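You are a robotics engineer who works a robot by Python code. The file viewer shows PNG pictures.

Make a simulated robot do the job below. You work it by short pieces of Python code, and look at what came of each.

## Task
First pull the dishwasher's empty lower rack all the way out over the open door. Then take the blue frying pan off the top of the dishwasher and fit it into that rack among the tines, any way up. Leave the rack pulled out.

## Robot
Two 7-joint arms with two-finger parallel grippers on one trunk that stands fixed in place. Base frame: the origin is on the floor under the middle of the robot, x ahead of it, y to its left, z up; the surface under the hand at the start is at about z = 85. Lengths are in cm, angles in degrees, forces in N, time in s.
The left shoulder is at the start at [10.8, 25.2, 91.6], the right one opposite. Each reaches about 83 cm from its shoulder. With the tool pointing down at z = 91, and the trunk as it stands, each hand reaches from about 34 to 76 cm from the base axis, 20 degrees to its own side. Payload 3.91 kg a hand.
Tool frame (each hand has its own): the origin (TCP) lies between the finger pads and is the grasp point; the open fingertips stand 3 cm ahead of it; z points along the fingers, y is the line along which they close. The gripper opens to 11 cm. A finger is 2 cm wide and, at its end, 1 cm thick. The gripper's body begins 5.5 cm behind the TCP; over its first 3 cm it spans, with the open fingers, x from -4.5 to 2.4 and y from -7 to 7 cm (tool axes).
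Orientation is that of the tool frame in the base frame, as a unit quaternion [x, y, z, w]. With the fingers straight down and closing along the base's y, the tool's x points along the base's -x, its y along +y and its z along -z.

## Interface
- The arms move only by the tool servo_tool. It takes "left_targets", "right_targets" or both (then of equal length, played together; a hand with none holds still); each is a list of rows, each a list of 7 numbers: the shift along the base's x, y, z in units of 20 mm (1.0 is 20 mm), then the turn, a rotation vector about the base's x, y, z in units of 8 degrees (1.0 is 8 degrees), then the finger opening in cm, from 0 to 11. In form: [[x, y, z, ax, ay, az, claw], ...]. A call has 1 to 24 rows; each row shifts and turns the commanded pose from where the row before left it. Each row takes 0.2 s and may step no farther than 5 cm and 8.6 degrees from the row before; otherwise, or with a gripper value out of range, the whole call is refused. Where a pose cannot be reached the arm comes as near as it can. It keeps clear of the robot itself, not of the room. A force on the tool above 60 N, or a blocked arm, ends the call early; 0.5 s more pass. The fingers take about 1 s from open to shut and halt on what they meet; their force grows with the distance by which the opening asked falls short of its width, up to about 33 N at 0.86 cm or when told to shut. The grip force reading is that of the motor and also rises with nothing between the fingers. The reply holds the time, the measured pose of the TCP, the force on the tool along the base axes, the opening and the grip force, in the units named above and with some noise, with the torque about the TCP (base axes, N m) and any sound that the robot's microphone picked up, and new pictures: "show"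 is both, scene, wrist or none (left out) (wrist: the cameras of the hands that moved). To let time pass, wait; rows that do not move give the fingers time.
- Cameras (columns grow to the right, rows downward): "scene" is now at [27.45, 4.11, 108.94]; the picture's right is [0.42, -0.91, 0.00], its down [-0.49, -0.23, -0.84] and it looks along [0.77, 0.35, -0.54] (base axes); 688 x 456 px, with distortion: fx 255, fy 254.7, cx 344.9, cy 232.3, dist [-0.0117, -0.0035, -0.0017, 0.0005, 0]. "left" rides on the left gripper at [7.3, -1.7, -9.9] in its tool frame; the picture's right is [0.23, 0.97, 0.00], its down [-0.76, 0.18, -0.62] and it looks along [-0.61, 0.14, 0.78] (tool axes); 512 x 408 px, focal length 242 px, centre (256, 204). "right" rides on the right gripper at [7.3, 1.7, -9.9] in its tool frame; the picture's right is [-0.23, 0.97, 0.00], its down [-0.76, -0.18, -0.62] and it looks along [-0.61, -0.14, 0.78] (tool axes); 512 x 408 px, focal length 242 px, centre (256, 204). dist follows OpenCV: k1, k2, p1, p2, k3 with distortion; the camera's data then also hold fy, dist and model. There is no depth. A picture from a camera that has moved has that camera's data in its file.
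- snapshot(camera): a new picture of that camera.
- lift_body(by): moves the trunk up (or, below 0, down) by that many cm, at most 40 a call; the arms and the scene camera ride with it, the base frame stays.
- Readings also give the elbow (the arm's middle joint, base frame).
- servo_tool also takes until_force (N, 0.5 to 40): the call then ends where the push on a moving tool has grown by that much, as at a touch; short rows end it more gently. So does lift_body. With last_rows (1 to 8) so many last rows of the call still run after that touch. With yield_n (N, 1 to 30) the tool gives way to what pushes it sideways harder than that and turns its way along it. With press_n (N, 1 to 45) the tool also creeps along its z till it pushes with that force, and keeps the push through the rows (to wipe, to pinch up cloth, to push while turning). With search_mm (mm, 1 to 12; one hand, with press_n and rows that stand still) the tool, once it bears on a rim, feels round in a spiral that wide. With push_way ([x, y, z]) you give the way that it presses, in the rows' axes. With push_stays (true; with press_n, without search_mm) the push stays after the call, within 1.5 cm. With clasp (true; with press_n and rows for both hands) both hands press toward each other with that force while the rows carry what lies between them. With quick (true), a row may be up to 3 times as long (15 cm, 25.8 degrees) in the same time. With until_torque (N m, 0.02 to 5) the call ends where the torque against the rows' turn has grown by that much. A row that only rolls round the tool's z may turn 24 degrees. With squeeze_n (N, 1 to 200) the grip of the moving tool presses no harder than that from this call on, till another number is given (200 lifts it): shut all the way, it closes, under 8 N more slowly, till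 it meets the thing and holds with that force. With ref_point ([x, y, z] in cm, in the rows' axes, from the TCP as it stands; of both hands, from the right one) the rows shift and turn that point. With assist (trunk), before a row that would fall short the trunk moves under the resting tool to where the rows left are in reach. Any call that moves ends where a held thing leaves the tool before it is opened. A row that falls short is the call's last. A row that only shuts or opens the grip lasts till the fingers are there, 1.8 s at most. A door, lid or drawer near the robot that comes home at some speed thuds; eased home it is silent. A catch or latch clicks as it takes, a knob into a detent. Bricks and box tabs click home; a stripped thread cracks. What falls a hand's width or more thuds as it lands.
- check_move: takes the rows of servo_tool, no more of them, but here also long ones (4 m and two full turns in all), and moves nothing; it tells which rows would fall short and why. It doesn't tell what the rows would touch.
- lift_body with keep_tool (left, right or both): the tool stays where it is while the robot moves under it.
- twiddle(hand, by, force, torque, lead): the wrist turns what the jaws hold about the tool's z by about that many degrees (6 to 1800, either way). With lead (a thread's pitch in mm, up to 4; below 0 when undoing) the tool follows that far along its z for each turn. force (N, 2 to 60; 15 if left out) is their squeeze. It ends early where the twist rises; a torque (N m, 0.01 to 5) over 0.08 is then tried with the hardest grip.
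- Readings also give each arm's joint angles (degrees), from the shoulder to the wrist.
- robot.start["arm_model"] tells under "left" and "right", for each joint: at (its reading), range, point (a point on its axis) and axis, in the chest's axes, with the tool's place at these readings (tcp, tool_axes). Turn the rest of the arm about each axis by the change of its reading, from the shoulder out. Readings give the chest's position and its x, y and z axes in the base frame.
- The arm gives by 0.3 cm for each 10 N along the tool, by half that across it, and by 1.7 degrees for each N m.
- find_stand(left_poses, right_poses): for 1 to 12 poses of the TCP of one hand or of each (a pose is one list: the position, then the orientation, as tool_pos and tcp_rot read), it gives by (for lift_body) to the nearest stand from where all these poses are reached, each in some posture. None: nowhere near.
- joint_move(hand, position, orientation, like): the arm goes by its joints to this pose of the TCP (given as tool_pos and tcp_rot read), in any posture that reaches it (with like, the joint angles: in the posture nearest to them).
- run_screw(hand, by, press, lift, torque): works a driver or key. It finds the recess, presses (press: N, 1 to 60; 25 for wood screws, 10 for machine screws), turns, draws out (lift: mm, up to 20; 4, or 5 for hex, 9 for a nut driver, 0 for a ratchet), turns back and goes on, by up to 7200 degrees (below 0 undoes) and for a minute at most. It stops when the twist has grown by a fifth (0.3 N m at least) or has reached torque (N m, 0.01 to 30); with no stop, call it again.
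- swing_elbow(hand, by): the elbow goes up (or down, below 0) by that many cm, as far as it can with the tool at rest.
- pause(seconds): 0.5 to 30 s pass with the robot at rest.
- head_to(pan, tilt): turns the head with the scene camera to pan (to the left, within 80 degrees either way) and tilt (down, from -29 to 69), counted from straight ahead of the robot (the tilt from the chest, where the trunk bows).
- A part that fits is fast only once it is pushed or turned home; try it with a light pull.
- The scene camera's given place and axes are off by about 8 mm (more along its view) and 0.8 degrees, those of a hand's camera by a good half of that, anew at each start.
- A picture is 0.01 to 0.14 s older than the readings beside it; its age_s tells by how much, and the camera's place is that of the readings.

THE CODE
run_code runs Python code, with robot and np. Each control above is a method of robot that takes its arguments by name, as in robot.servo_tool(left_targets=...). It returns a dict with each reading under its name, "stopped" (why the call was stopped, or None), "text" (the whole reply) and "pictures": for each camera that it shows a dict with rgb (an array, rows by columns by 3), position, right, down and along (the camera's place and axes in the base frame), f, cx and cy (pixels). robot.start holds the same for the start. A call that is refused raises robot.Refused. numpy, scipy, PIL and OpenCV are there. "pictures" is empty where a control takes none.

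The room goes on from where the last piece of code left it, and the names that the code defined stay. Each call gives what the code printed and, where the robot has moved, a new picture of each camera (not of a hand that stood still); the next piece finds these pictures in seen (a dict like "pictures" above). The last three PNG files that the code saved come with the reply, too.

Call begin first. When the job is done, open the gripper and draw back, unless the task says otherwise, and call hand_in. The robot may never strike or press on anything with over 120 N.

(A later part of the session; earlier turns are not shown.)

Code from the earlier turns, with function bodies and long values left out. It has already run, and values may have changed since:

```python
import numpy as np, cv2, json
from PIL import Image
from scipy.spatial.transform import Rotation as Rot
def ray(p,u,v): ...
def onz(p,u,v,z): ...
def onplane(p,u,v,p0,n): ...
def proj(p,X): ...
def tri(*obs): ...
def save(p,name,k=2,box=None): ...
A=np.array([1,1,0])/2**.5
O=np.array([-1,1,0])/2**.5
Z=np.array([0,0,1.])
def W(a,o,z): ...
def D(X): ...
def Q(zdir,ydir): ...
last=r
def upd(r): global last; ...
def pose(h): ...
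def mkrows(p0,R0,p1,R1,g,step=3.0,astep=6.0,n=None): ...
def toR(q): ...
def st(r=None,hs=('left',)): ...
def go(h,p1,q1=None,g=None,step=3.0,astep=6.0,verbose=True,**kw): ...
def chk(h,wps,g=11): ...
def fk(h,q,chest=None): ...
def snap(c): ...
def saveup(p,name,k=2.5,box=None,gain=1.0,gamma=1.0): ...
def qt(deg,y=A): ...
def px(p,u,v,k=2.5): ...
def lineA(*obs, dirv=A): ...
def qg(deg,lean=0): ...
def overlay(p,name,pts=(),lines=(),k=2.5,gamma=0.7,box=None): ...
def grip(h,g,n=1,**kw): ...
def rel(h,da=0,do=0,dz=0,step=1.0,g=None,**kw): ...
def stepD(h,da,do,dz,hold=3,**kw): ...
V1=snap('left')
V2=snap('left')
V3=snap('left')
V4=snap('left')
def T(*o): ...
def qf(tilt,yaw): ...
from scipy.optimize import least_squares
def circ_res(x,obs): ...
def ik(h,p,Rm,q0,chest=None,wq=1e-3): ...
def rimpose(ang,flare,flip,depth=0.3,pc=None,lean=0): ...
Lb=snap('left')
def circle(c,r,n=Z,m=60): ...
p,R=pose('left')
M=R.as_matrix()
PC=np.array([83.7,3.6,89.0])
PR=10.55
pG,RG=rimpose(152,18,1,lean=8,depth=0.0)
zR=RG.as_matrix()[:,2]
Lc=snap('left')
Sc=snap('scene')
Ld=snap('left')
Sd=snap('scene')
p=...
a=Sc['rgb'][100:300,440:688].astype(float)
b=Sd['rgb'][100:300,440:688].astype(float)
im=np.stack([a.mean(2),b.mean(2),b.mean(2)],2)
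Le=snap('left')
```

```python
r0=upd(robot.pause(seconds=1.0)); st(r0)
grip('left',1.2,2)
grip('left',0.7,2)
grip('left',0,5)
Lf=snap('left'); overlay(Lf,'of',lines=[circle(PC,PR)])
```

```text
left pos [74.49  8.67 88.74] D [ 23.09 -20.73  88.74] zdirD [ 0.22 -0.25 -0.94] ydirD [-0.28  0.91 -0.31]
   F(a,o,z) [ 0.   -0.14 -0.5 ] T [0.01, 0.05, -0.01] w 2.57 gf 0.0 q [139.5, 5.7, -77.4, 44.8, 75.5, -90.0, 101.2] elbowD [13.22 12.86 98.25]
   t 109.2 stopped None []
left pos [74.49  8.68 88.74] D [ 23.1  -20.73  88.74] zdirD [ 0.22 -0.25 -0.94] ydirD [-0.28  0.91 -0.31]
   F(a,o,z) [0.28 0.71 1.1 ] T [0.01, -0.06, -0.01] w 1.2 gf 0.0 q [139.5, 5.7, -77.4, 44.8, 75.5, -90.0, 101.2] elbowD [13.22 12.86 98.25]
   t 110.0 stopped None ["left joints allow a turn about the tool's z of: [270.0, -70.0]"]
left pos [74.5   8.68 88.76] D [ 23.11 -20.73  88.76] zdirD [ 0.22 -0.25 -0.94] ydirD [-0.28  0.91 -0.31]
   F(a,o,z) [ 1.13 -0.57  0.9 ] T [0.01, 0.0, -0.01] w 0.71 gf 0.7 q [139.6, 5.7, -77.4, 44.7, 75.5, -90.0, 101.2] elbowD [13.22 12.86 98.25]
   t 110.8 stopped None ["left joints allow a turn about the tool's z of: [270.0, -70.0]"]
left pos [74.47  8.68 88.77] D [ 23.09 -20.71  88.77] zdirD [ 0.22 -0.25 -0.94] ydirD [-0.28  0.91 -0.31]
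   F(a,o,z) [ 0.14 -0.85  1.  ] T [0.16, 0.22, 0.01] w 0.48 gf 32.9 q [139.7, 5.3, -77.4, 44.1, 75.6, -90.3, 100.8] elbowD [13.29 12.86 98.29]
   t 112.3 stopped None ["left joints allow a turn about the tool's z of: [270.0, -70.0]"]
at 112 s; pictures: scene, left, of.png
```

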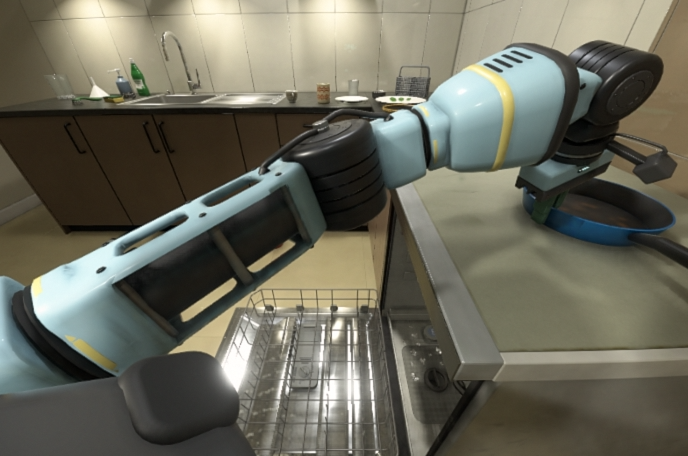

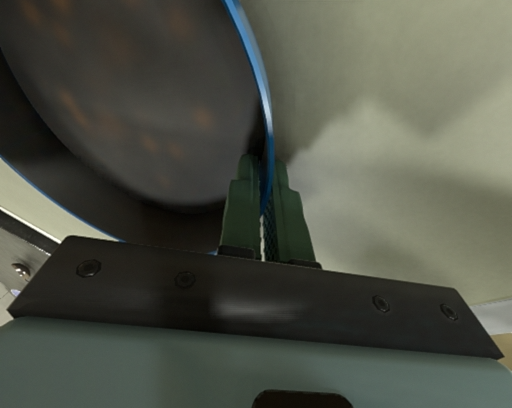

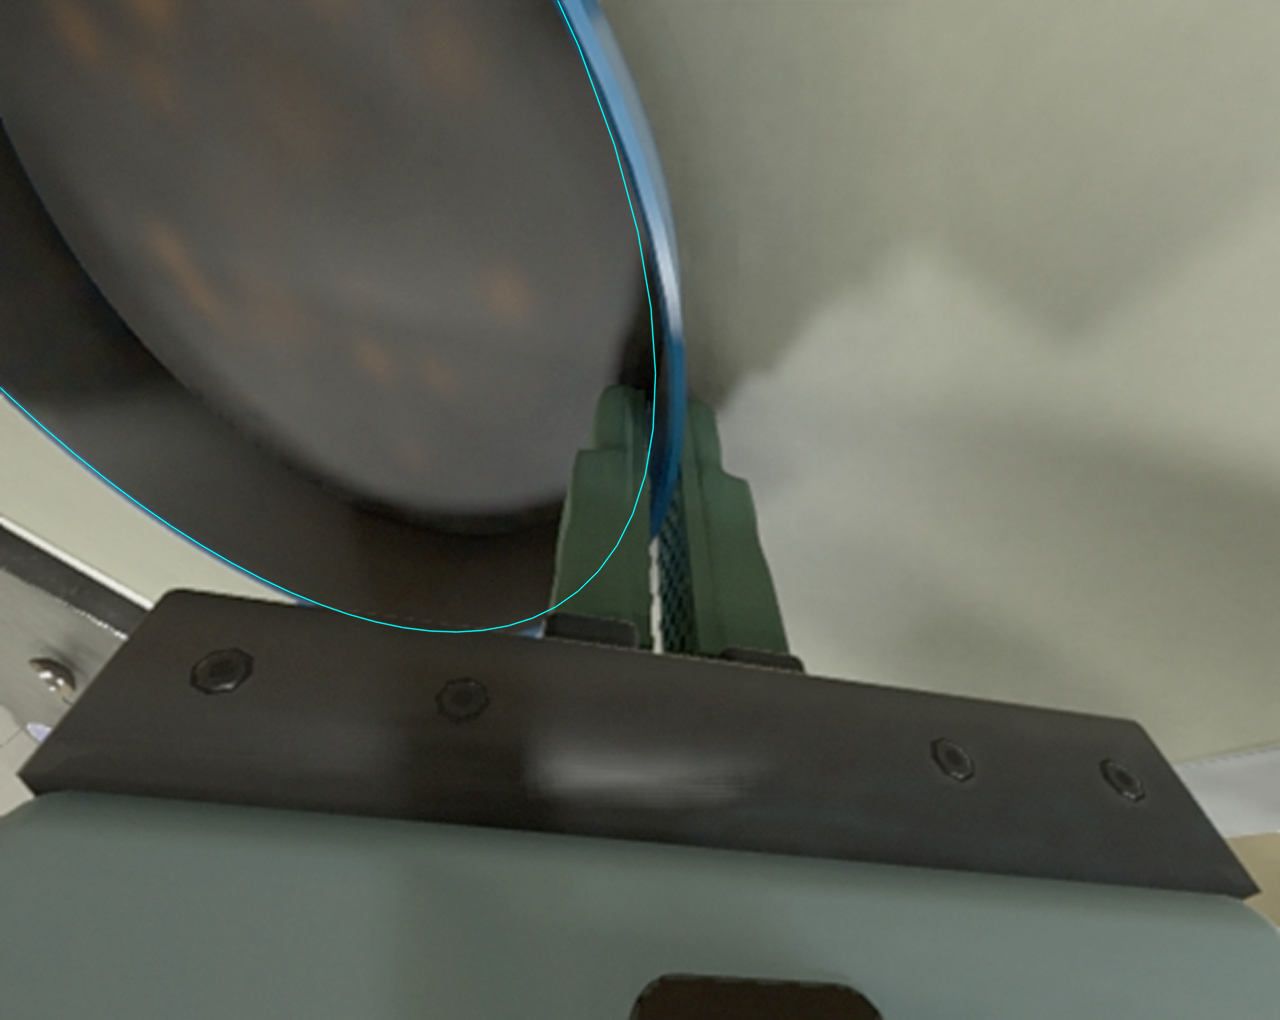

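```python
pg0,Rg0=pose('left')
rel('left',0,0.3,3,step=0.4)
r1=upd(robot.pause(seconds=1.5)); st(r1)
Lg=snap('left')
Sg=snap('scene'); saveup(Sg,'sg',5,box=(480,100,688,270))
im=np.stack([Lf['rgb'].mean(2),Lg['rgb'].mean(2),Lg['rgb'].mean(2)],2)
Image.fromarray(np.clip(im*1.5,0,255).astype(np.uint8)).resize((1024,816),Image.BICUBIC).save('diff.png')
```

```text
left pos [74.15  8.83 91.82] D [ 22.97 -20.38  91.82] zdirD [ 0.22 -0.26 -0.94] ydirD [-0.28  0.91 -0.31]
   F(a,o,z) [-0.57  0.14 -4.4 ] T [0.32, 0.25, -0.02] w 0.48 gf 33.7 q [142.1, 5.0, -75.8, 42.7, 76.0, -92.5, 99.7] elbowD [12.56 13.25 99.73]
   t 114.4 stopped None ["left joints allow a turn about the tool's z of: [270.0, -70.0]"]
left pos [74.16  8.84 91.78] D [ 22.98 -20.38  91.78] zdirD [ 0.22 -0.26 -0.94] ydirD [-0.28  0.91 -0.31]
   F(a,o,z) [-0.57  0.99 -4.6 ] T [0.33, 0.27, -0.01] w 0.48 gf 33.6 q [142.1, 5.0, -75.8, 42.7, 76.0, -92.5, 99.7] elbowD [12.56 13.25 99.73]
   t 115.9 stopped None []
at 116 s; pictures: scene, left, sg.png, diff.png
```

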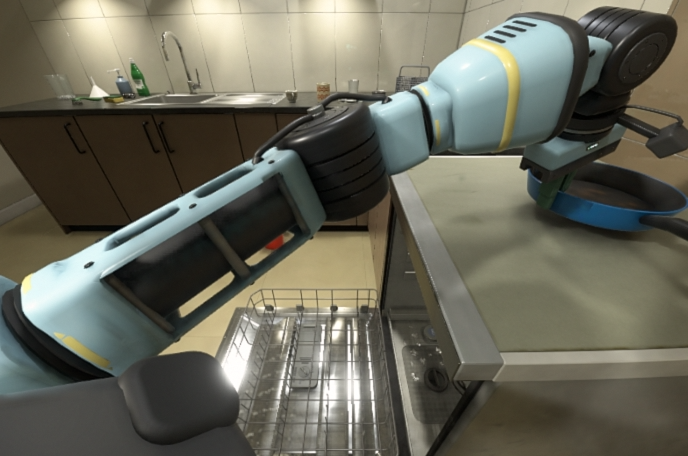

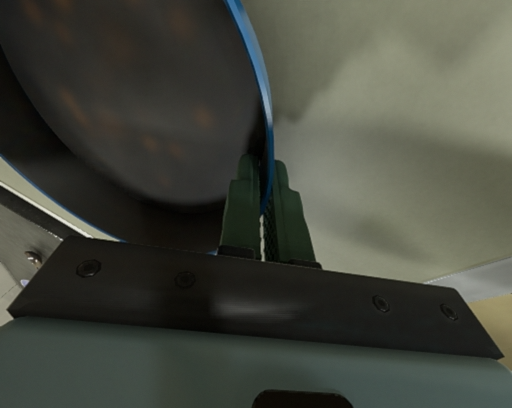

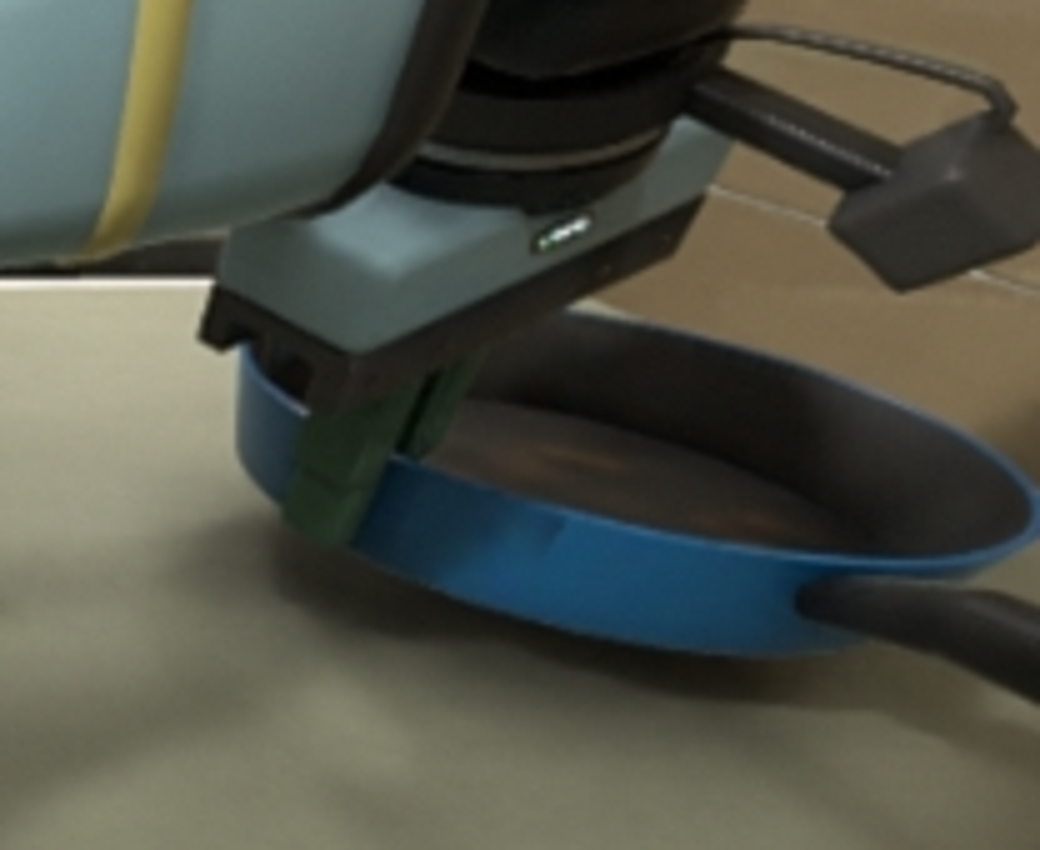

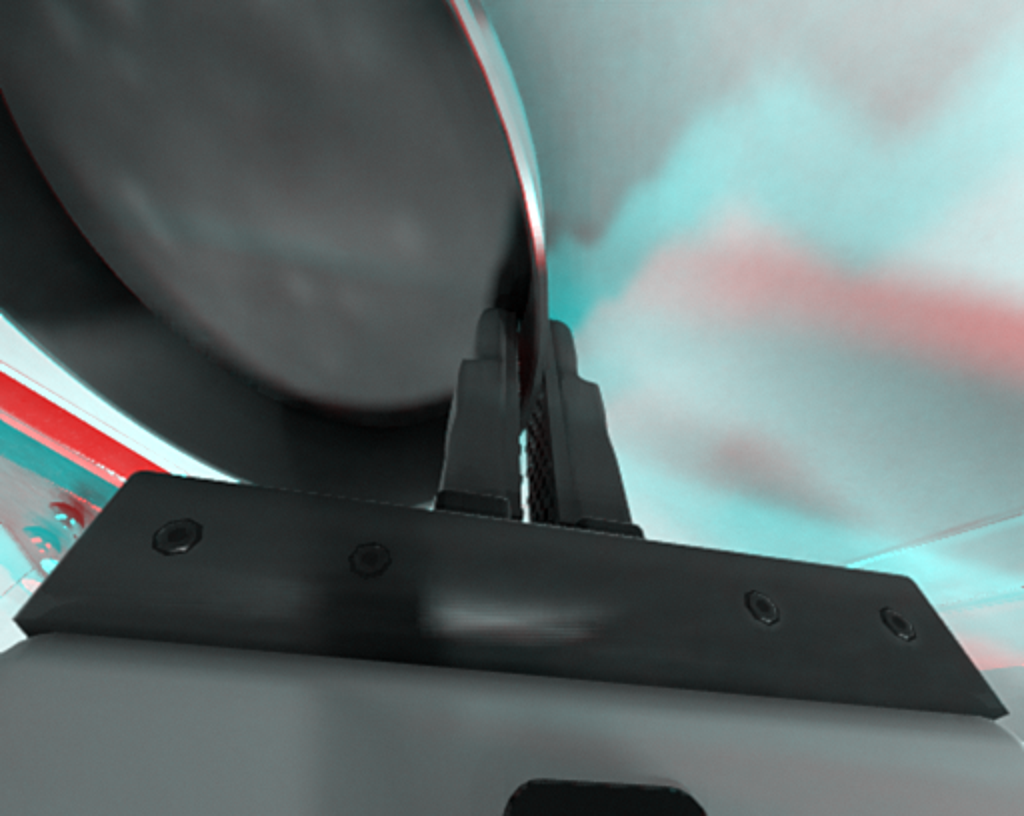

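```python
def rec():
    p,R=pose('left'); return dict(S=snap('scene'),L=snap('left'),p=p,R=R)
HP=[]
p,R=pose('left')
go('left',[71,11,96],RG,step=1.2,astep=3)
go('left',[62,25,96],RG,step=1.5,astep=3); HP.append(rec())
go('left',W(30,22,94),RG,step=1.5,astep=3); HP.append(rec())
saveup(HP[0]['S'],'h0',2);saveup(HP[1]['S'],'h1',2)
```

```text
left pos [71.1  10.88 95.89] D [ 22.26 -16.77  95.89] zdirD [ 0.22 -0.25 -0.94] ydirD [-0.27  0.91 -0.31]
   F(a,o,z) [ 1.2   0.49 -5.2 ] T [0.31, 0.23, -0.01] w 0.48 gf 32.7 q [144.7, 11.1, -73.2, 53.3, 77.4, -98.7, 103.8] elbowD [ 14.77  15.95 101.07]
   t 117.8 stopped None ["left joints allow a turn about the tool's z of: [270.0, -70.0]"]
left pos [61.84 25.13 96.  ] D [25.79 -0.15 96.  ] zdirD [ 0.22 -0.25 -0.94] ydirD [-0.29  0.91 -0.31]
   F(a,o,z) [ 0.14  0.14 -4.9 ] T [0.33, 0.26, -0.03] w 0.47 gf 32.6 q [143.2, 41.0, -70.7, 88.8, 85.4, -104.0, 110.3] elbowD [22.09 31.52 98.96]
   t 121.6 stopped None ["left joints allow a turn about the tool's z of: [280.0, -60.0]"]
left pos [49.36 43.73 94.19] D [30.12 21.83 94.19] zdirD [ 0.23 -0.25 -0.94] ydirD [-0.27  0.91 -0.31]
   F(a,o,z) [ 0.49 -0.35 -4.4 ] T [0.31, 0.3, -0.01] w 0.47 gf 32.5 q [137.1, 76.0, -61.3, 108.2, 93.2, -106.1, 95.0] elbowD [19.4  51.22 94.98]
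   t 125.8 stopped None ["left joints allow a turn about the tool's z of: [260.0, -70.0]"]
at 126 s; pictures: scene, left, h0.png, h1.png
```

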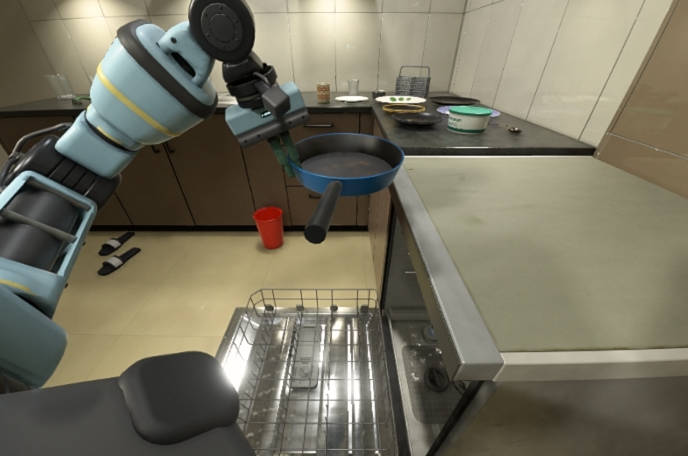

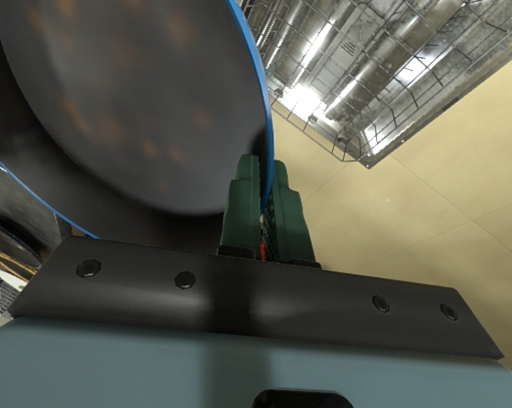

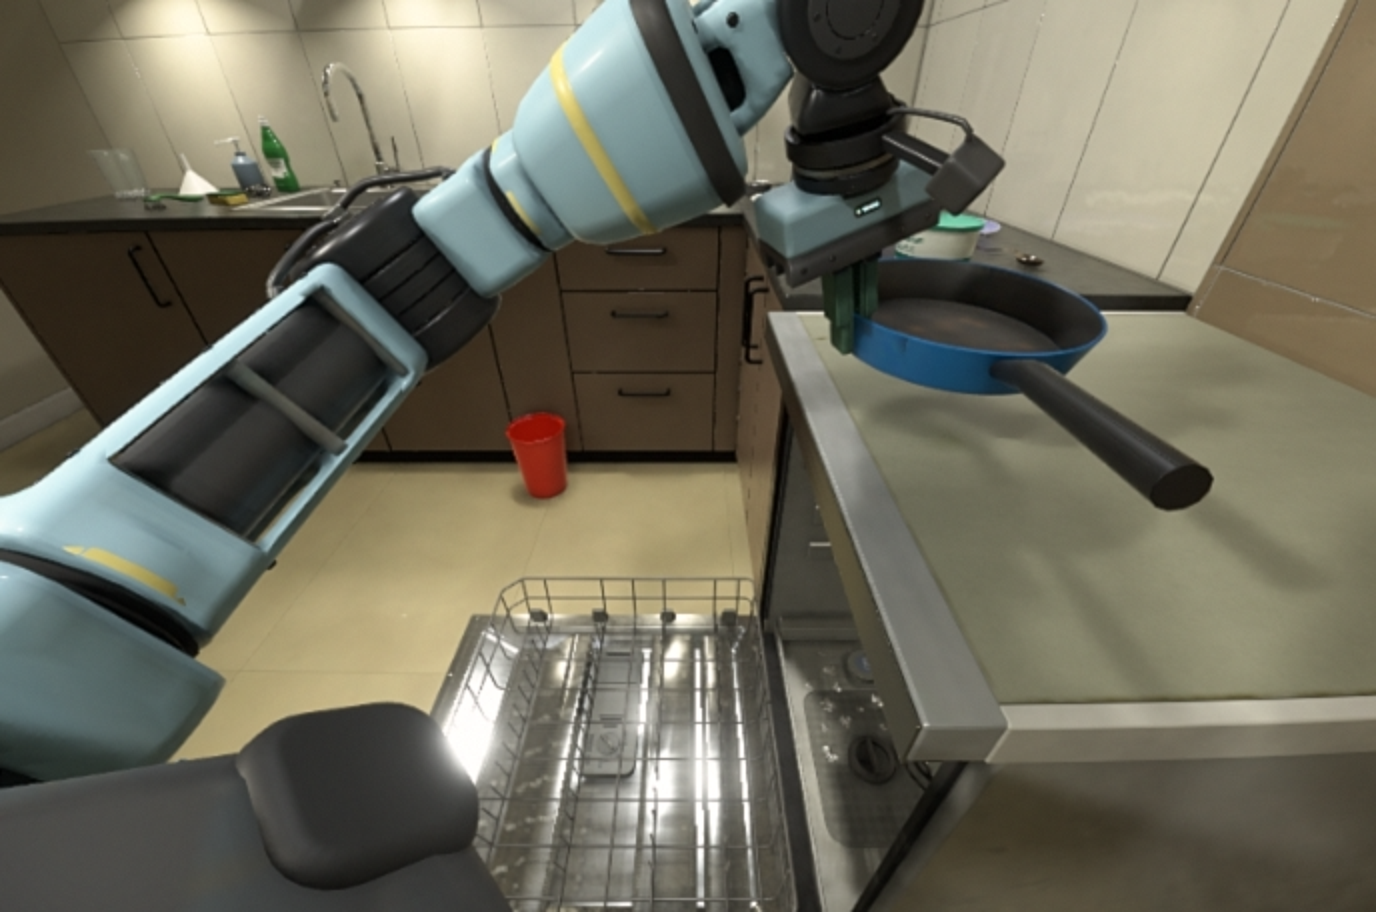

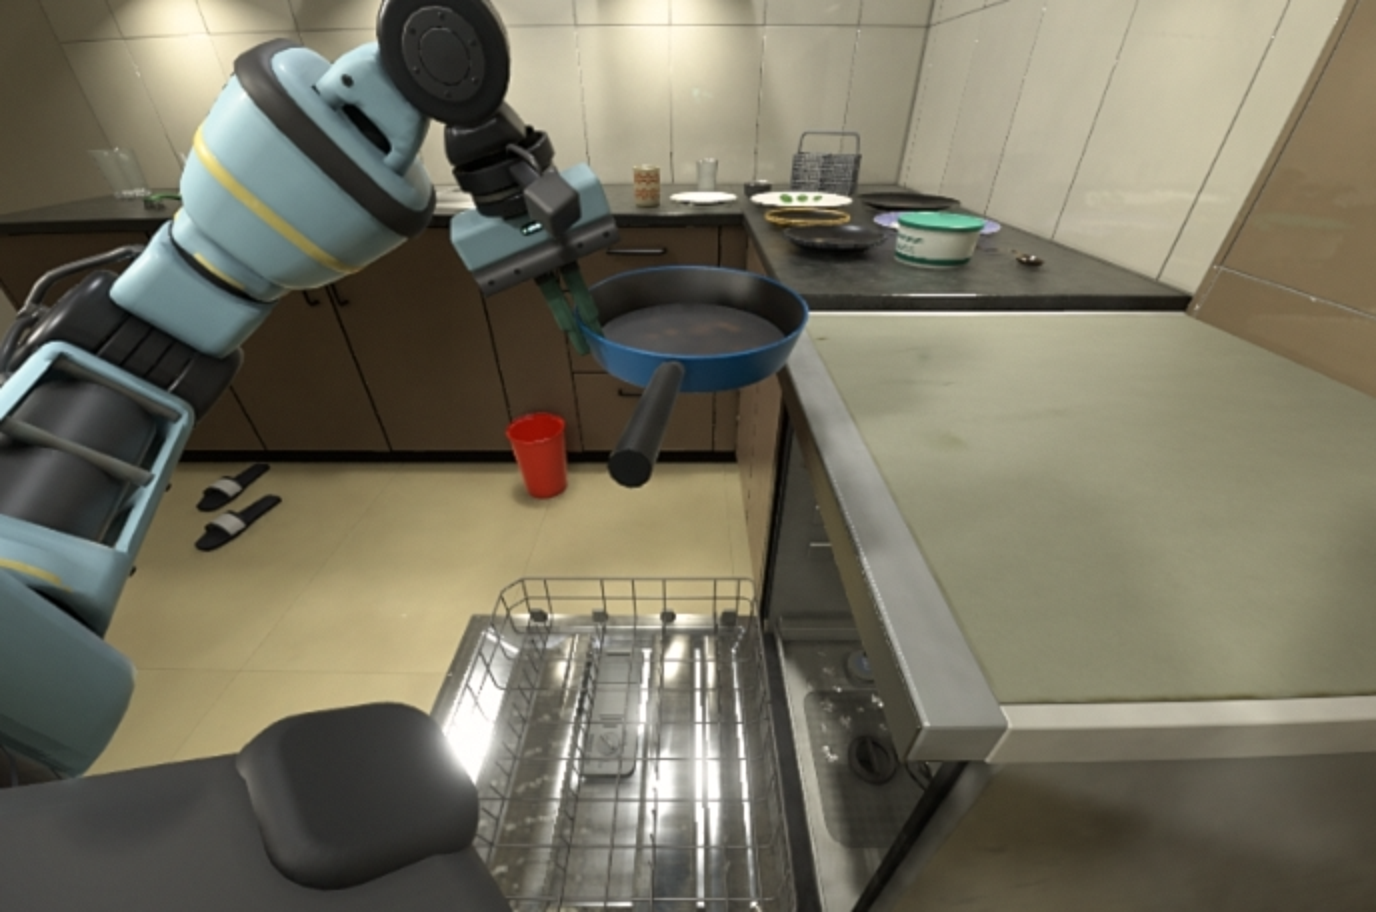

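```python
def bluepts(p,box=None,thr=25):
    im=p['rgb'].astype(int)
    m=(im[...,2]-im[...,0]>thr+15)&(im[...,2]-im[...,1]>12)
    if box:
        mm=np.zeros_like(m);mm[box[1]:box[3],box[0]:box[2]]=1;m&=mm
    return m
im=np.zeros((408,512,3),np.uint8)
for i,p in enumerate([Lg,HP[0]['L'],HP[1]['L']]):
    im[...,i]=bluepts(p,(0,0,300,250))*255
Image.fromarray(im[:260,:320]).resize((1280,1040),Image.NEAREST).save('diff.png')
saveup(HP[1]['L'],'hl',4,box=(0,0,320,260),gamma=0.7)
saveup(HP[1]['S'],'hs',6,box=(250,110,420,260),gamma=0.7)
```

```text
at 126 s; pictures: diff.png, hl.png, hs.png
```

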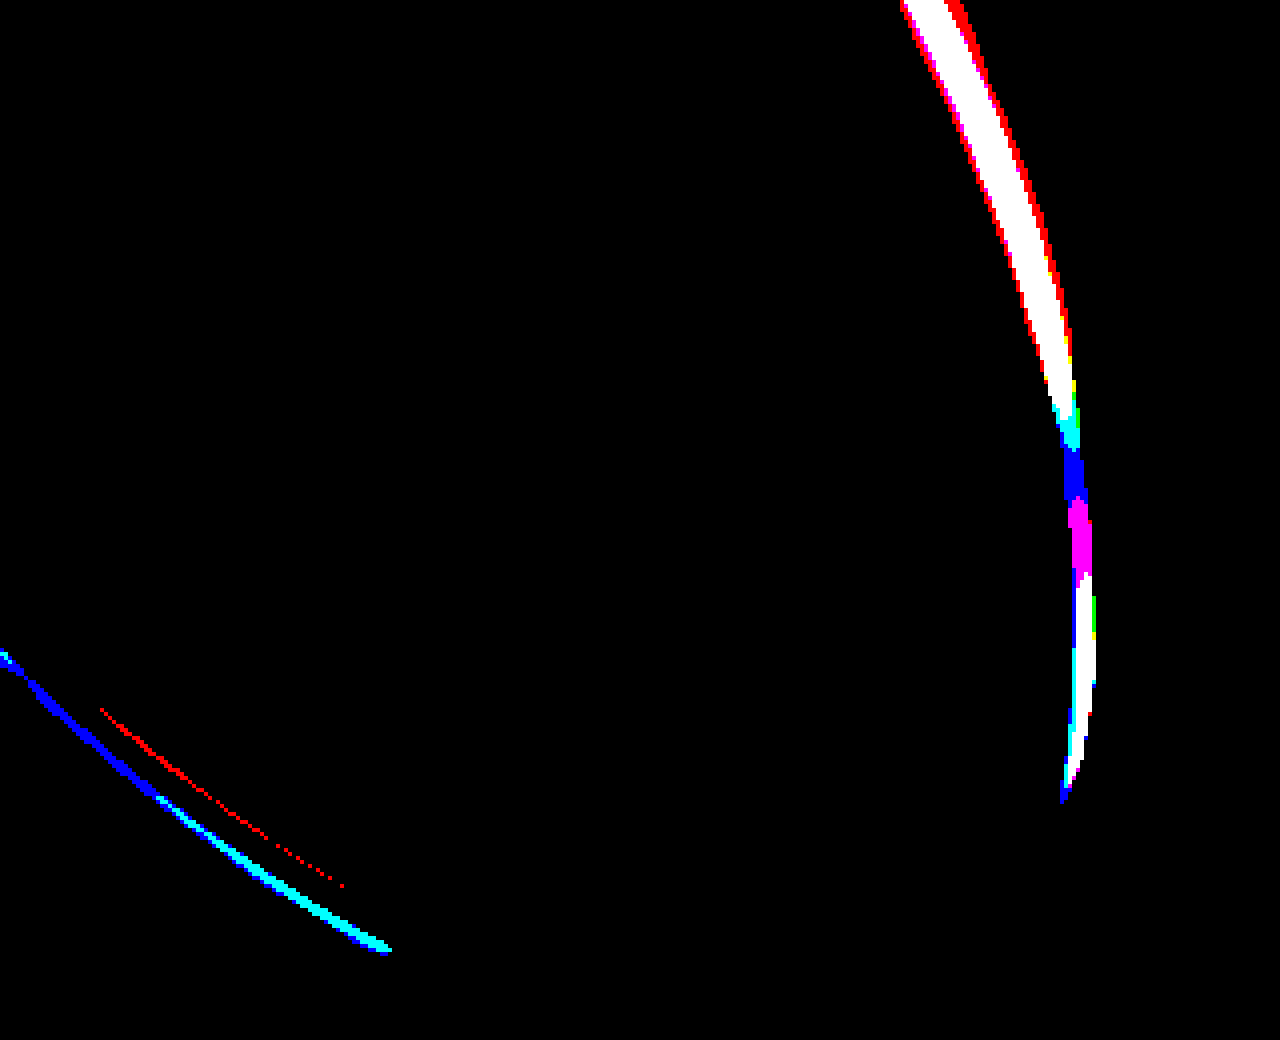

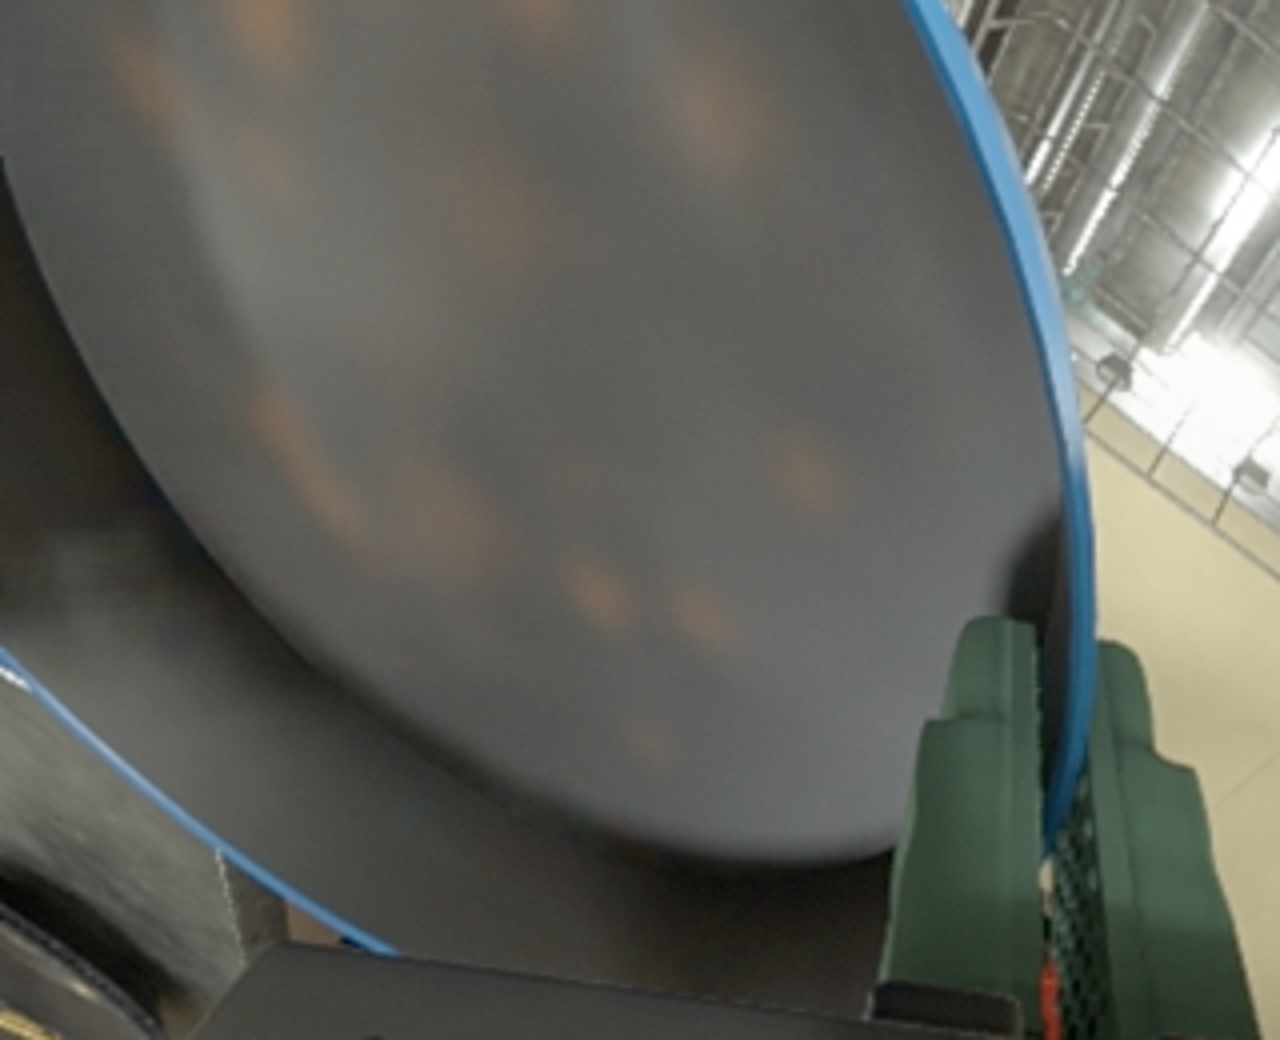

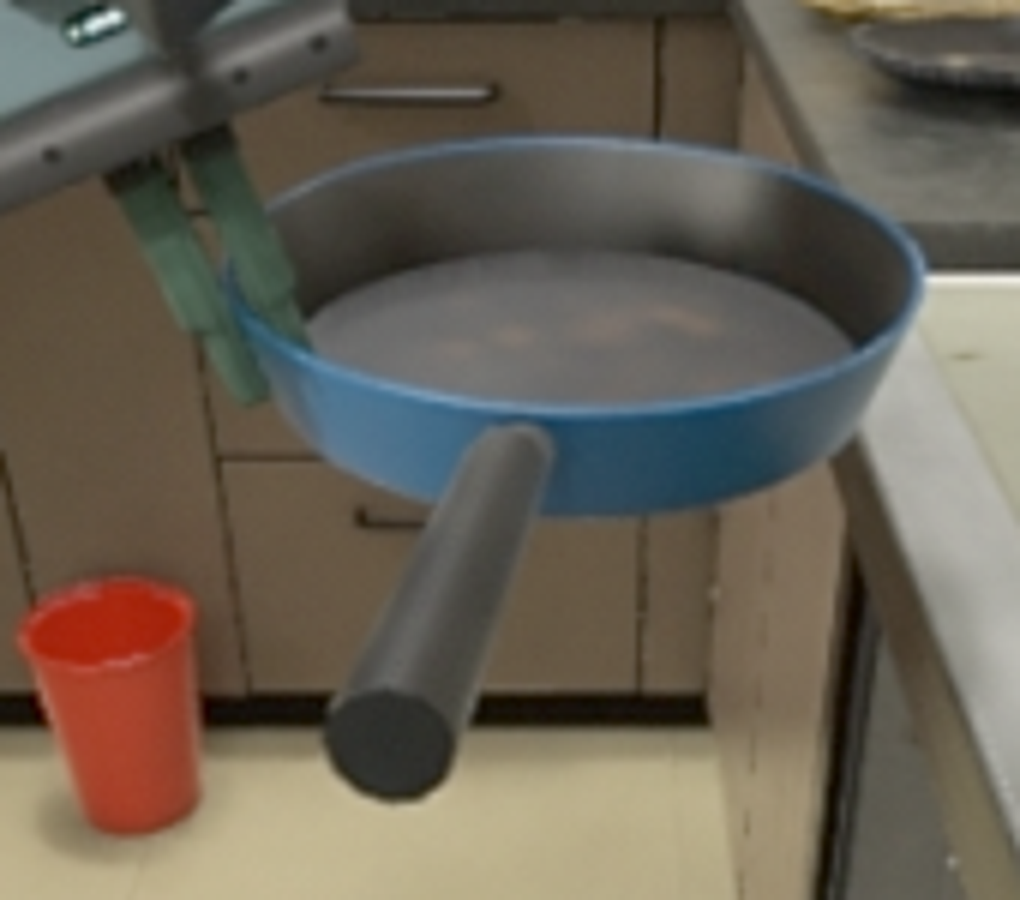

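```python
def cv(pts,k,off=(0,0)): return [((u+.5)/k-.5+off[0],(v+.5)/k-.5+off[1]) for u,v in pts]
def adj(p,d):
    Rc=np.stack([p['right'],p['down'],p['along']],1)
    R2_=Rc@Rot.from_rotvec(np.radians(d[3:])).as_matrix()
    q=dict(p);q['position']=np.array(p['position'])+Rc@d[:3];q['right'],q['down'],q['along']=R2_.T
    return q
def cdist(p,c,n,r,uv):
    P=proj(p,circle(c,r,n,240)); uv=np.array(uv)
    a=P[:-1][None];b=P[1:][None];w=uv[:,None]-a;ab=b-a
    t=np.clip((w*ab).sum(2)/(ab*ab).sum(2),0,1);dv=w-t[...,None]*ab;d=np.linalg.norm(dv,axis=2);i=d.argmin(1);j=np.arange(len(uv))
    sg=np.sign(ab[0,i,0]*dv[j,i,1]-ab[0,i,1]*dv[j,i,0]); return d[j,i]*sg
oLrim=cv([(10,660),(100,748),(220,850),(300,905),(385,952),(920,10),(985,160),(1035,300),(1068,450),(1080,600),(1075,730),(1055,830)],4)
oLin=cv([(5,175),(60,310),(150,470),(260,610),(400,725),(560,810),(700,855),(800,862),(885,850)],4)
oSrim=cv([(270,210),(340,172),(450,147),(570,140),(700,150),(820,185),(895,230),(920,275),(900,322),(840,365),(720,402),(600,412),(480,405),(370,382),(290,345),(240,305)],6,(250,110))
oSin=cv([(320,315),(400,272),(480,254),(570,248),(680,258),(780,290),(845,335)],6,(250,110))
oSout=cv([(340,468),(430,500),(560,516),(640,515),(740,497),(820,462)],6,(250,110))
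oS0rim=cv([(885,260),(950,261),(1020,274),(1080,297),(1105,322),(1090,343),(1040,353),(980,351),(920,340),(870,322)],2)
Mg=Rg0.as_matrix()
c0=Mg.T@(PC-pg0);n0=Mg.T@Z;he0=Mg.T@(np.array([63,-12,91])-pg0);hr0=Mg.T@(np.array([75.5,-2.5,88])-pg0)
Lbp,LbR=np.array([72.09,8.77,98.]),None
def unpack(x):
    n=x[3:6]/np.linalg.norm(x[3:6]); return x[:3],n,x[6],x[7],x[8],x[9:12],x[12:15],x[15:21],x[21:27],x[27]
def res(x):
    c,n,R_,rin,h,he,hr,dS,dL,rout=unpack(x);o=[]
    H=HP[1];M=H['R'].as_matrix();w=lambda t:H['p']+M@np.array(t)
    L=adj(H['L'],dL);Sx=adj(H['S'],dS)
    o+=[cdist(L,w(c),M@n,R_,oLrim)/1.0,cdist(L,w(c-n*(h-0.35)),M@n,rin,oLin)/1.5]
    o+=[cdist(Sx,w(c),M@n,R_,oSrim)/0.5,cdist(Sx,w(c-n*(h-0.35)),M@n,rin,oSin)/0.7,cdist(Sx,w(c-n*h),M@n,rout,oSout)/0.7]
    o+=[(proj(Sx,[w(he),w(hr),w([0.3,0.75,3])])-np.array(cv([(390,743),(518,447),(255,402)],6,(250,110)))).ravel()/0.7]
    o+=[(proj(L,[w([1,-5.5,3]),w([-1,-5.5,3]),w([1,5.5,3]),w([-1,5.5,3])])-np.array(cv([(413,345),(413,415),(880,439),(848,497)],2.5))).ravel()/2]
    H=HP[0];M=H['R'].as_matrix();Sx=adj(H['S'],dS)
    o+=[cdist(Sx,w(c),M@n,R_,oS0rim)/0.7,(proj(Sx,[w(he),w(hr),w([0.3,0.75,3])])-np.array(cv([(1181,486),(1008,372),(845,352)],2))).ravel()/0.7]
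    o+=[dS/np.array([.5,.5,.8,.6,.6,.6]),dL/np.array([.3,.3,.5,.4,.4,.4]),[np.linalg.norm(x[3:6])-1]]
    rad=-c+n*(c@n); rad/=np.linalg.norm(rad)
    o+=[[(c+rad*R_)[1]/0.15]]
    return np.concatenate([np.ravel(a) for a in o])
x0=np.r_[c0,n0,10.55,9.2,4,he0,hr0,np.zeros(12),9.4]
s=least_squares(res,x0); c_t,n_t,PR,rin,PH,he_t,hr_t,dS,dL,rout=unpack(s.x)
print('rms',np.std(s.fun));print('c',c_t,c0,'n',n_t,n0,'R',PR,rin,rout,'h',PH);print('dS',dS,'dL',dL)
hx=he_t-c_t;hx-=n_t*(hx@n_t);hx/=np.linalg.norm(hx)
Mp=np.stack([hx,np.cross(n_t,hx),n_t],1)  # pan axes in the tool frame
op=c_t-n_t*PH
print('handle end',Mp.T@(he_t-op),'root',Mp.T@(hr_t-op),'tcp',Mp.T@(-op))
```

```text
rms 0.7566861666516959
c [ 0.41 -9.74  2.67] [  0.58 -10.1    2.95] n [-0.08 -0.3  -0.95] [-0.14 -0.31 -0.94] R 10.259204875234351 8.781216141299838 9.211685203744306 h 3.77363273558071
dS [ 0.16 -0.51 -0.21 -0.76  0.31  0.23] dL [-0.13 -0.25  0.11 -0.58 -0.28  0.15]
handle end [26.31  0.    6.  ] root [11.42 -0.1   3.15] tcp [ 4.07 -9.25  3.42]
at 126 s; pictures: none, as the robot has not moved
```

```python
V1c,V2c,V3c,V4c=[adj(p,dL) for p in (V1,V2,V3,V4)]
print('r4 t1 tip',T((V2c,1095,302),(V4c,175,185)));print('r4 t1 base',T((V2c,1000,228),(V4c,290,72)))
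print('r3 t1 tip',T((V2c,812,230),(V3c,200,288)));print('r3 t1 base',T((V2c,778,168),(V3c,310,220)))
for nm,pts,z in [('r4 base',[(1000,228),(960,282),(923,330),(892,373),(866,410)],24.1),('r3 base',[(778,168),(755,230),(733,285)],24.1),('r2 base',[(502,100),(498,175),(496,240)],24.1),('r1 base',[(243,32),(262,112),(280,185)],24.1),('mid',[(660,50),(632,198),(606,307),(592,382),(570,500)],24.1)]:
    print(nm,np.array([D(onz(*px(V2c,u,v),z))[:2] for u,v in pts]).round(1).tolist())
print('V3 r3 bases',np.array([D(onz(*px(V3c,u,v),24.1))[:2] for u,v in [(310,220),(382,232),(445,247),(503,260),(558,272),(610,285),(660,295),(712,308),(770,322),(825,335),(874,347),(920,358),(968,370),(1020,385)]]).round(1).tolist())
print('V3 cross',np.array([D(onz(*px(V3c,u,v),24.1))[:2] for u,v in [(243,160),(375,170),(508,170),(637,185),(760,210),(875,245),(975,290)]]).round(1).tolist())
print('V3 r3 tips',np.array([D(onz(*px(V3c,u,v),32))[:2] for u,v in [(200,288),(1055,466)]]).round(1).tolist())
```

```text
r4 t1 tip (array([ 9.81, 40.17, 32.17]), [0.01, 0.01])
r4 t1 base (array([11.14, 40.08, 24.32]), [0.08, 0.08])
r3 t1 tip (array([ 9.79, 29.32, 31.93]), [0.18, 0.18])
r3 t1 base (array([11.05, 29.29, 24.28]), [0.19, 0.19])
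r4 base [[11.3, 40.2], [14.2, 40.1], [17.1, 40.0], [20.2, 39.9], [23.2, 39.9]]
r3 base [[11.2, 29.2], [14.1, 29.2], [17.1, 29.2]]
r2 base [[11.5, 17.1], [14.5, 17.1], [17.7, 17.1]]
r1 base [[11.5, 7.0], [14.3, 7.0], [17.5, 7.0]]
mid [[8.3, 23.1], [14.1, 23.2], [20.1, 23.0], [25.4, 23.1], [37.4, 23.2]]
V3 r3 bases [[10.8, 29.3], [14.3, 29.6], [17.4, 29.6], [20.3, 29.6], [23.1, 29.6], [25.9, 29.6], [28.6, 29.7], [31.5, 29.6], [34.8, 29.6], [38.1, 29.6], [41.0, 29.5], [43.9, 29.5], [47.0, 29.5], [50.5, 29.3]]
V3 cross [[8.2, 31.5], [14.2, 32.5], [20.3, 33.9], [26.2, 34.7], [32.2, 35.0], [38.3, 34.7], [44.4, 33.8]]
V3 r3 tips [[9.7, 29.5], [48.6, 29.6]]
at 126 s; pictures: none, as the robot has not moved
```

```python
from scipy.optimize import minimize
ZF=24.2;rw=0.17
pts=[];lab=[]
def seg(a,b,l,ds=0.2):
    a=np.array(a,float);b=np.array(b,float);n=int(np.linalg.norm(b-a)/ds)+2
    for t in np.linspace(0,1,n): pts.append(a+(b-a)*t);lab.append(l)
ROWS=[7.05,17.15,29.35,40.2]
for ri,o in enumerate(ROWS):
    seg([6.5,o,ZF],[51.5,o,ZF],f'w{ri+1}')
    for i in range(14): seg([11.15+3.01*i,o,ZF],[9.85+3.01*i,o,32.0],f'r{ri+1}t{i}')
seg([6.5,23.2,ZF],[51.5,23.2,ZF],'mid')
for j in range(8): seg([8.2+6*j,1,ZF],[8.2+6*j,46,ZF],f'x{j}')
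for a,z in ((5.2,34.5),(5.8,29.3),(52.8,34.5),(52.2,29.3)): seg([a,0,z],[a,47,z],'rail')
for o in ROWS+[23.2]:
    seg([6.4,o,ZF],[5.2,o,34.5],'up');seg([51.6,o,ZF],[52.8,o,34.5],'up')
WP=np.array(pts);lab=np.array(lab)
keep=(WP[:,1]>5)&(WP[:,1]<42);WP=WP[keep];lab=lab[keep]
def sd2(P,a,b):
    ab=b-a;t=np.clip(((P-a)@ab)/(ab@ab),0,1);return np.linalg.norm(P-a-t[:,None]*ab,axis=1)
def pansdf(P):
    Q2=np.stack([np.hypot(P[:,0],P[:,1]),P[:,2]],1)
    d1=sd2(Q2,np.array([0,0.25]),np.array([9.05,0.25]))-0.25
    d2=sd2(Q2,np.array([9.05,0.25]),np.array([10.25,3.65]))-0.25
    d3=sd2(P,np.array([10.5,0,3.1]),np.array([25.3,0,5.8]))-1.1
    return np.minimum(np.minimum(d1,d2),d3)
COM=np.array([3.7,0,1.9])
def panR(th,psi,yaw):
    # handle toward -a, up-slope toward +o
    return Rot.from_euler('z',yaw,degrees=True)*Rot.from_euler('x',th,degrees=True)*Rot.from_euler('z',180+psi,degrees=True)
def clear(t,Rm): return pansdf((WP-t)@Rm)-rw
def settle(t0,R0,reg=0.0,K=30):
    def f(x):
        Rm=(Rot.from_rotvec(x[3:]/10)*R0).as_matrix();t=t0+x[:3]
        pen=np.minimum(clear(t,Rm),0)
        return (t+Rm@COM)[2]+K*(pen**2).sum()+reg*(x@x)
    x=np.zeros(6)
    for it in range(25):
        s=minimize(f,x,method='L-BFGS-B',bounds=[(v-0.2,v+0.2) for v in x],options=dict(maxiter=15))
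        if np.abs(s.x-x).max()<2e-3: break
        x=s.x
    R1=Rot.from_rotvec(x[3:]/10)*R0; return t0+x[:3],R1
def desc(t,R1):
    Rm=R1.as_matrix();d=clear(t,Rm)
    n=Rm[:,2];print(' origin',t,'tilt',round(np.degrees(np.arccos(n[2])),1),'yaw',round(np.degrees(np.arctan2(n[0],-n[1])),1),'com',t+Rm@COM,'handle end',t+Rm@np.array([26.3,0,6]),'tcp',t+Rm@(Mp.T@(-op)),'min',d.min().round(2),sorted(set(lab[d<0.04].tolist())))
import time;t00=time.time()
for a0 in (35.2,38.2):
    R0=panR(45,10,0);t0=np.array([a0,21.4+9.25*.707,24.5+9.25*.707])
    desc(t0,R0)
    t1,R1=settle(t0,R0);desc(t1,R1)
print(time.time()-t00)
```

```text
origin [35.2  27.94 31.04] tilt 45.0 yaw -0.0 com [31.56 26.14 31.93] handle end [ 9.3  20.47 32.05] tcp [29.58 31.46 39.4 ] min 0.15 []
 origin [35.92 27.08 30.85] tilt 48.6 yaw -7.3 com [32.34 24.95 30.82] handle end [11.22 17.56 25.65] tcp [28.28 29.67 37.84] min -0.01 ['r2t1', 'r2t8', 'r2t9', 'r3t6', 'x4', 'x5']
 origin [38.2  27.94 31.04] tilt 45.0 yaw -0.0 com [34.56 26.14 31.93] handle end [12.3  20.47 32.05] tcp [32.58 31.46 39.4 ] min 0.15 []
 origin [37.09 27.17 31.03] tilt 48.5 yaw -9.9 com [33.49 25.1  30.88] handle end [12.45 17.96 25.04] tcp [29.26 29.92 37.72] min -0.01 ['r2t1', 'r2t9', 'r3t6', 'r3t7', 'x1', 'x5']
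8.607969522476196
at 126 s; pictures: none, as the robot has not moved
```

```python
sol={}
for a0,psi,yaw in ((34,20,-8),(35.2,22,-10),(35.2,25,-14),(36.2,25,-14),(38,25,-14),(33,25,-14)):
    R0=panR(48,psi,yaw);t0=np.array([a0,27.5,31.6])
    t1,R1=settle(t0,R0);print(a0,psi,yaw);desc(t1,R1);sol[(a0,psi,yaw)]=(t1,R1)
    print('   up clearance',[round(float(clear(t1+np.array([0,0.2,dz]),R1.as_matrix()).min()),2) for dz in (0.5,1,2,3,4,5,6,7,8)])
```

```text
34 20 -8
 origin [36.04 27.01 30.97] tilt 49.8 yaw -8.7 com [32.47 24.9  30.8 ] handle end [11.49 17.63 24.92] tcp [28.22 29.5  37.78] min -0.01 ['r2t1', 'r2t9', 'r3t6', 'w2', 'x4', 'x5']
   up clearance [0.16, 0.14, 0.09, 0.03, -0.02, -0.07, -0.12, -0.15, 0.34]
35.2 22 -10
 origin [35.92 27.08 30.85] tilt 48.6 yaw -7.3 com [32.34 24.95 30.82] handle end [11.22 17.56 25.65] tcp [28.28 29.67 37.84] min -0.01 ['r2t1', 'r2t8', 'r2t9', 'r3t6', 'x4', 'x5']
   up clearance [0.16, 0.13, 0.08, 0.03, -0.03, -0.08, -0.13, 0.19, 0.94]
35.2 25 -14
 origin [36.04 27.01 30.97] tilt 49.8 yaw -8.7 com [32.47 24.9  30.8 ] handle end [11.49 17.63 24.92] tcp [28.22 29.5  37.78] min -0.01 ['r2t1', 'r2t9', 'r3t6', 'w2', 'x4', 'x5']
   up clearance [0.16, 0.14, 0.08, 0.03, -0.02, -0.07, -0.12, -0.15, 0.34]
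36.2 25 -14
 origin [36.04 27.01 30.97] tilt 49.8 yaw -8.7 com [32.47 24.9  30.8 ] handle end [11.49 17.63 24.93] tcp [28.22 29.5  37.78] min -0.01 ['r2t1', 'r2t9', 'r3t6', 'w2', 'x4', 'x5']
   up clearance [0.16, 0.14, 0.08, 0.03, -0.02, -0.07, -0.12, -0.15, 0.34]
38 25 -14
 origin [37.09 27.17 31.03] tilt 48.5 yaw -9.9 com [33.49 25.1  30.88] handle end [12.45 17.96 25.04] tcp [29.26 29.92 37.72] min -0.01 ['r2t1', 'r2t9', 'r3t6', 'r3t7', 'x1', 'x5']
   up clearance [-0.01, 0.14, 0.1, 0.08, 0.08, 0.09, 0.13, 0.2, 0.67]
33 25 -14
 origin [31.04 27.26 30.89] tilt 47.0 yaw -7.7 com [27.52 25.04 30.82] handle end [ 6.78 16.91 25.23] tcp [23.11 29.86 37.55] min -0.01 ['r2t0', 'r2t7', 'r3t4', 'r3t5', 'w2', 'x4']
   up clearance [0.02, 0.13, 0.07, 0.01, -0.05, -0.11, -0.17, 0.15, 0.9]
at 126 s; pictures: none, as the robot has not moved
```

```python
RD=Rot.from_matrix(np.stack([A,O,Z],1))
tcp_p=Mp.T@(-op)
def tool_from_pan(t,R1):
    x=t+R1.as_matrix()@tcp_p
    return W(*x),RD*R1*Rot.from_matrix(Mp.T)
def pan_now():
    p,R=pose('left'); R1=RD.inv()*R*Rot.from_matrix(Mp)
    return D(p)-R1.as_matrix()@tcp_p,R1
tS,RS=sol[(38,25,-14)]
print(RS.as_matrix()); 
# same rest, with the handle turned 3.5 degrees up in the pan's plane for margin
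RT=RS*Rot.from_euler('z',-3.5,degrees=True); tT=tS.copy()
desc(tT,RT)
pT,qT=tool_from_pan(tT,RT); print(D(pT),RD.inv().as_matrix()@qT.as_matrix())
desc(*pan_now())
chk('left',[(W(30,30,78),RG),(pT+25*Z,qT),(pT,qT)],g=0)
```

```text
[[-0.91  0.4  -0.13]
 [-0.18 -0.65 -0.74]
 [-0.38 -0.65  0.66]]
 origin [37.09 27.17 31.03] tilt 48.5 yaw -9.9 com [33.41 25.25 31.03] handle end [11.86 19.02 26.1 ] tcp [29.68 30.17 38.09] min -0.01 ['r2t9', 'r3t6', 'r3t7', 'x5']
[29.68 30.17 38.09] [[-0.67 -0.63  0.39]
 [-0.36  0.74  0.57]
 [-0.65  0.24 -0.72]]
 origin [33.23 12.19 90.84] tilt 3.5 yaw -79.8 com [29.45 12.62 92.53] handle end [ 6.82 15.35 95.32] tcp [30.12 21.83 94.19] min 57.67 []
every row is in reach
at 126 s; pictures: scene
```

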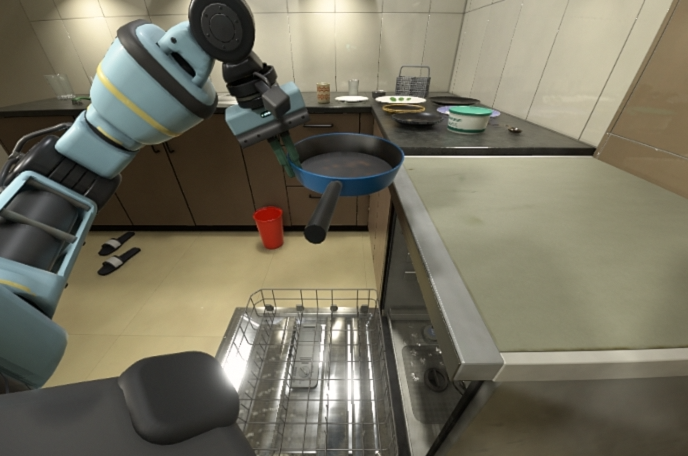

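```python
go('left',W(31,31,88),RG,step=1.5,astep=3)
go('left',W(30,31,76),RG,step=1.5,astep=3)
go('left',pT+22*Z+0.7*O,qT,step=1.2,astep=3)
HP.append(rec())
def panlines():
    t,R1=pan_now();Rm=R1.as_matrix();w=lambda P:np.array([W(*(t+Rm@np.array(x))) for x in P])
    return [w(circle([0,0,PH],PR)),w(circle([0,0,0.35],rin)),w([[10.5,0,3.05],[26.3,0,6]])]
def racklines():
    return [np.array([W(11.15+3.01*i,o,ZF),W(9.85+3.01*i,o,32)]) for o in ROWS[1:3] for i in range(14)]
overlay(adj(HP[-1]['L'],dL),'ol',lines=panlines()[:2])
overlay(adj(HP[-1]['S'],dS),'os',lines=panlines(),k=4,box=(700,800,1800,1824))
```

```text
left pos [43.59 50.69 87.97] D [30.96 30.83 87.97] zdirD [ 0.22 -0.26 -0.94] ydirD [-0.27  0.91 -0.31]
   F(a,o,z) [-0.28 -0.57 -5.  ] T [0.31, 0.26, -0.01] w 0.47 gf 32.8 q [129.2, 95.8, -63.5, 114.7, 95.8, -94.2, 82.9] elbowD [12.73 60.03 93.37]
   t 127.9 stopped None ["left joints allow a turn about the tool's z of: [250.0, -80.0]"]
left pos [42.94 50.18 75.86] D [30.14 30.93 75.86] zdirD [ 0.22 -0.25 -0.94] ydirD [-0.28  0.91 -0.31]
   F(a,o,z) [ 0.64  0.21 -4.8 ] T [0.34, 0.28, -0.02] w 0.47 gf 32.8 q [120.5, 102.3, -78.1, 122.2, 87.1, -72.4, 84.6] elbowD [10.39 62.35 93.03]
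   t 130.1 stopped None ["left joints allow a turn about the tool's z of: [250.0, -80.0]"]
left pos [42.19 49.71 60.33] D [29.27 31.13 60.33] zdirD [ 0.39  0.57 -0.73] ydirD [-0.63  0.74  0.24]
   F(a,o,z) [ 0.21  0.21 -4.8 ] T [0.07, 0.24, 0.01] w 0.47 gf 33.6 q [107.8, 70.5, -96.7, 113.4, 48.5, -105.4, 128.4] elbowD [20.25 48.56 86.57]
   t 134.2 stopped None ["left joints allow a turn about the tool's z of: [310.0, -40.0]"]
at 134 s; pictures: scene, left, ol.png, os.png
```

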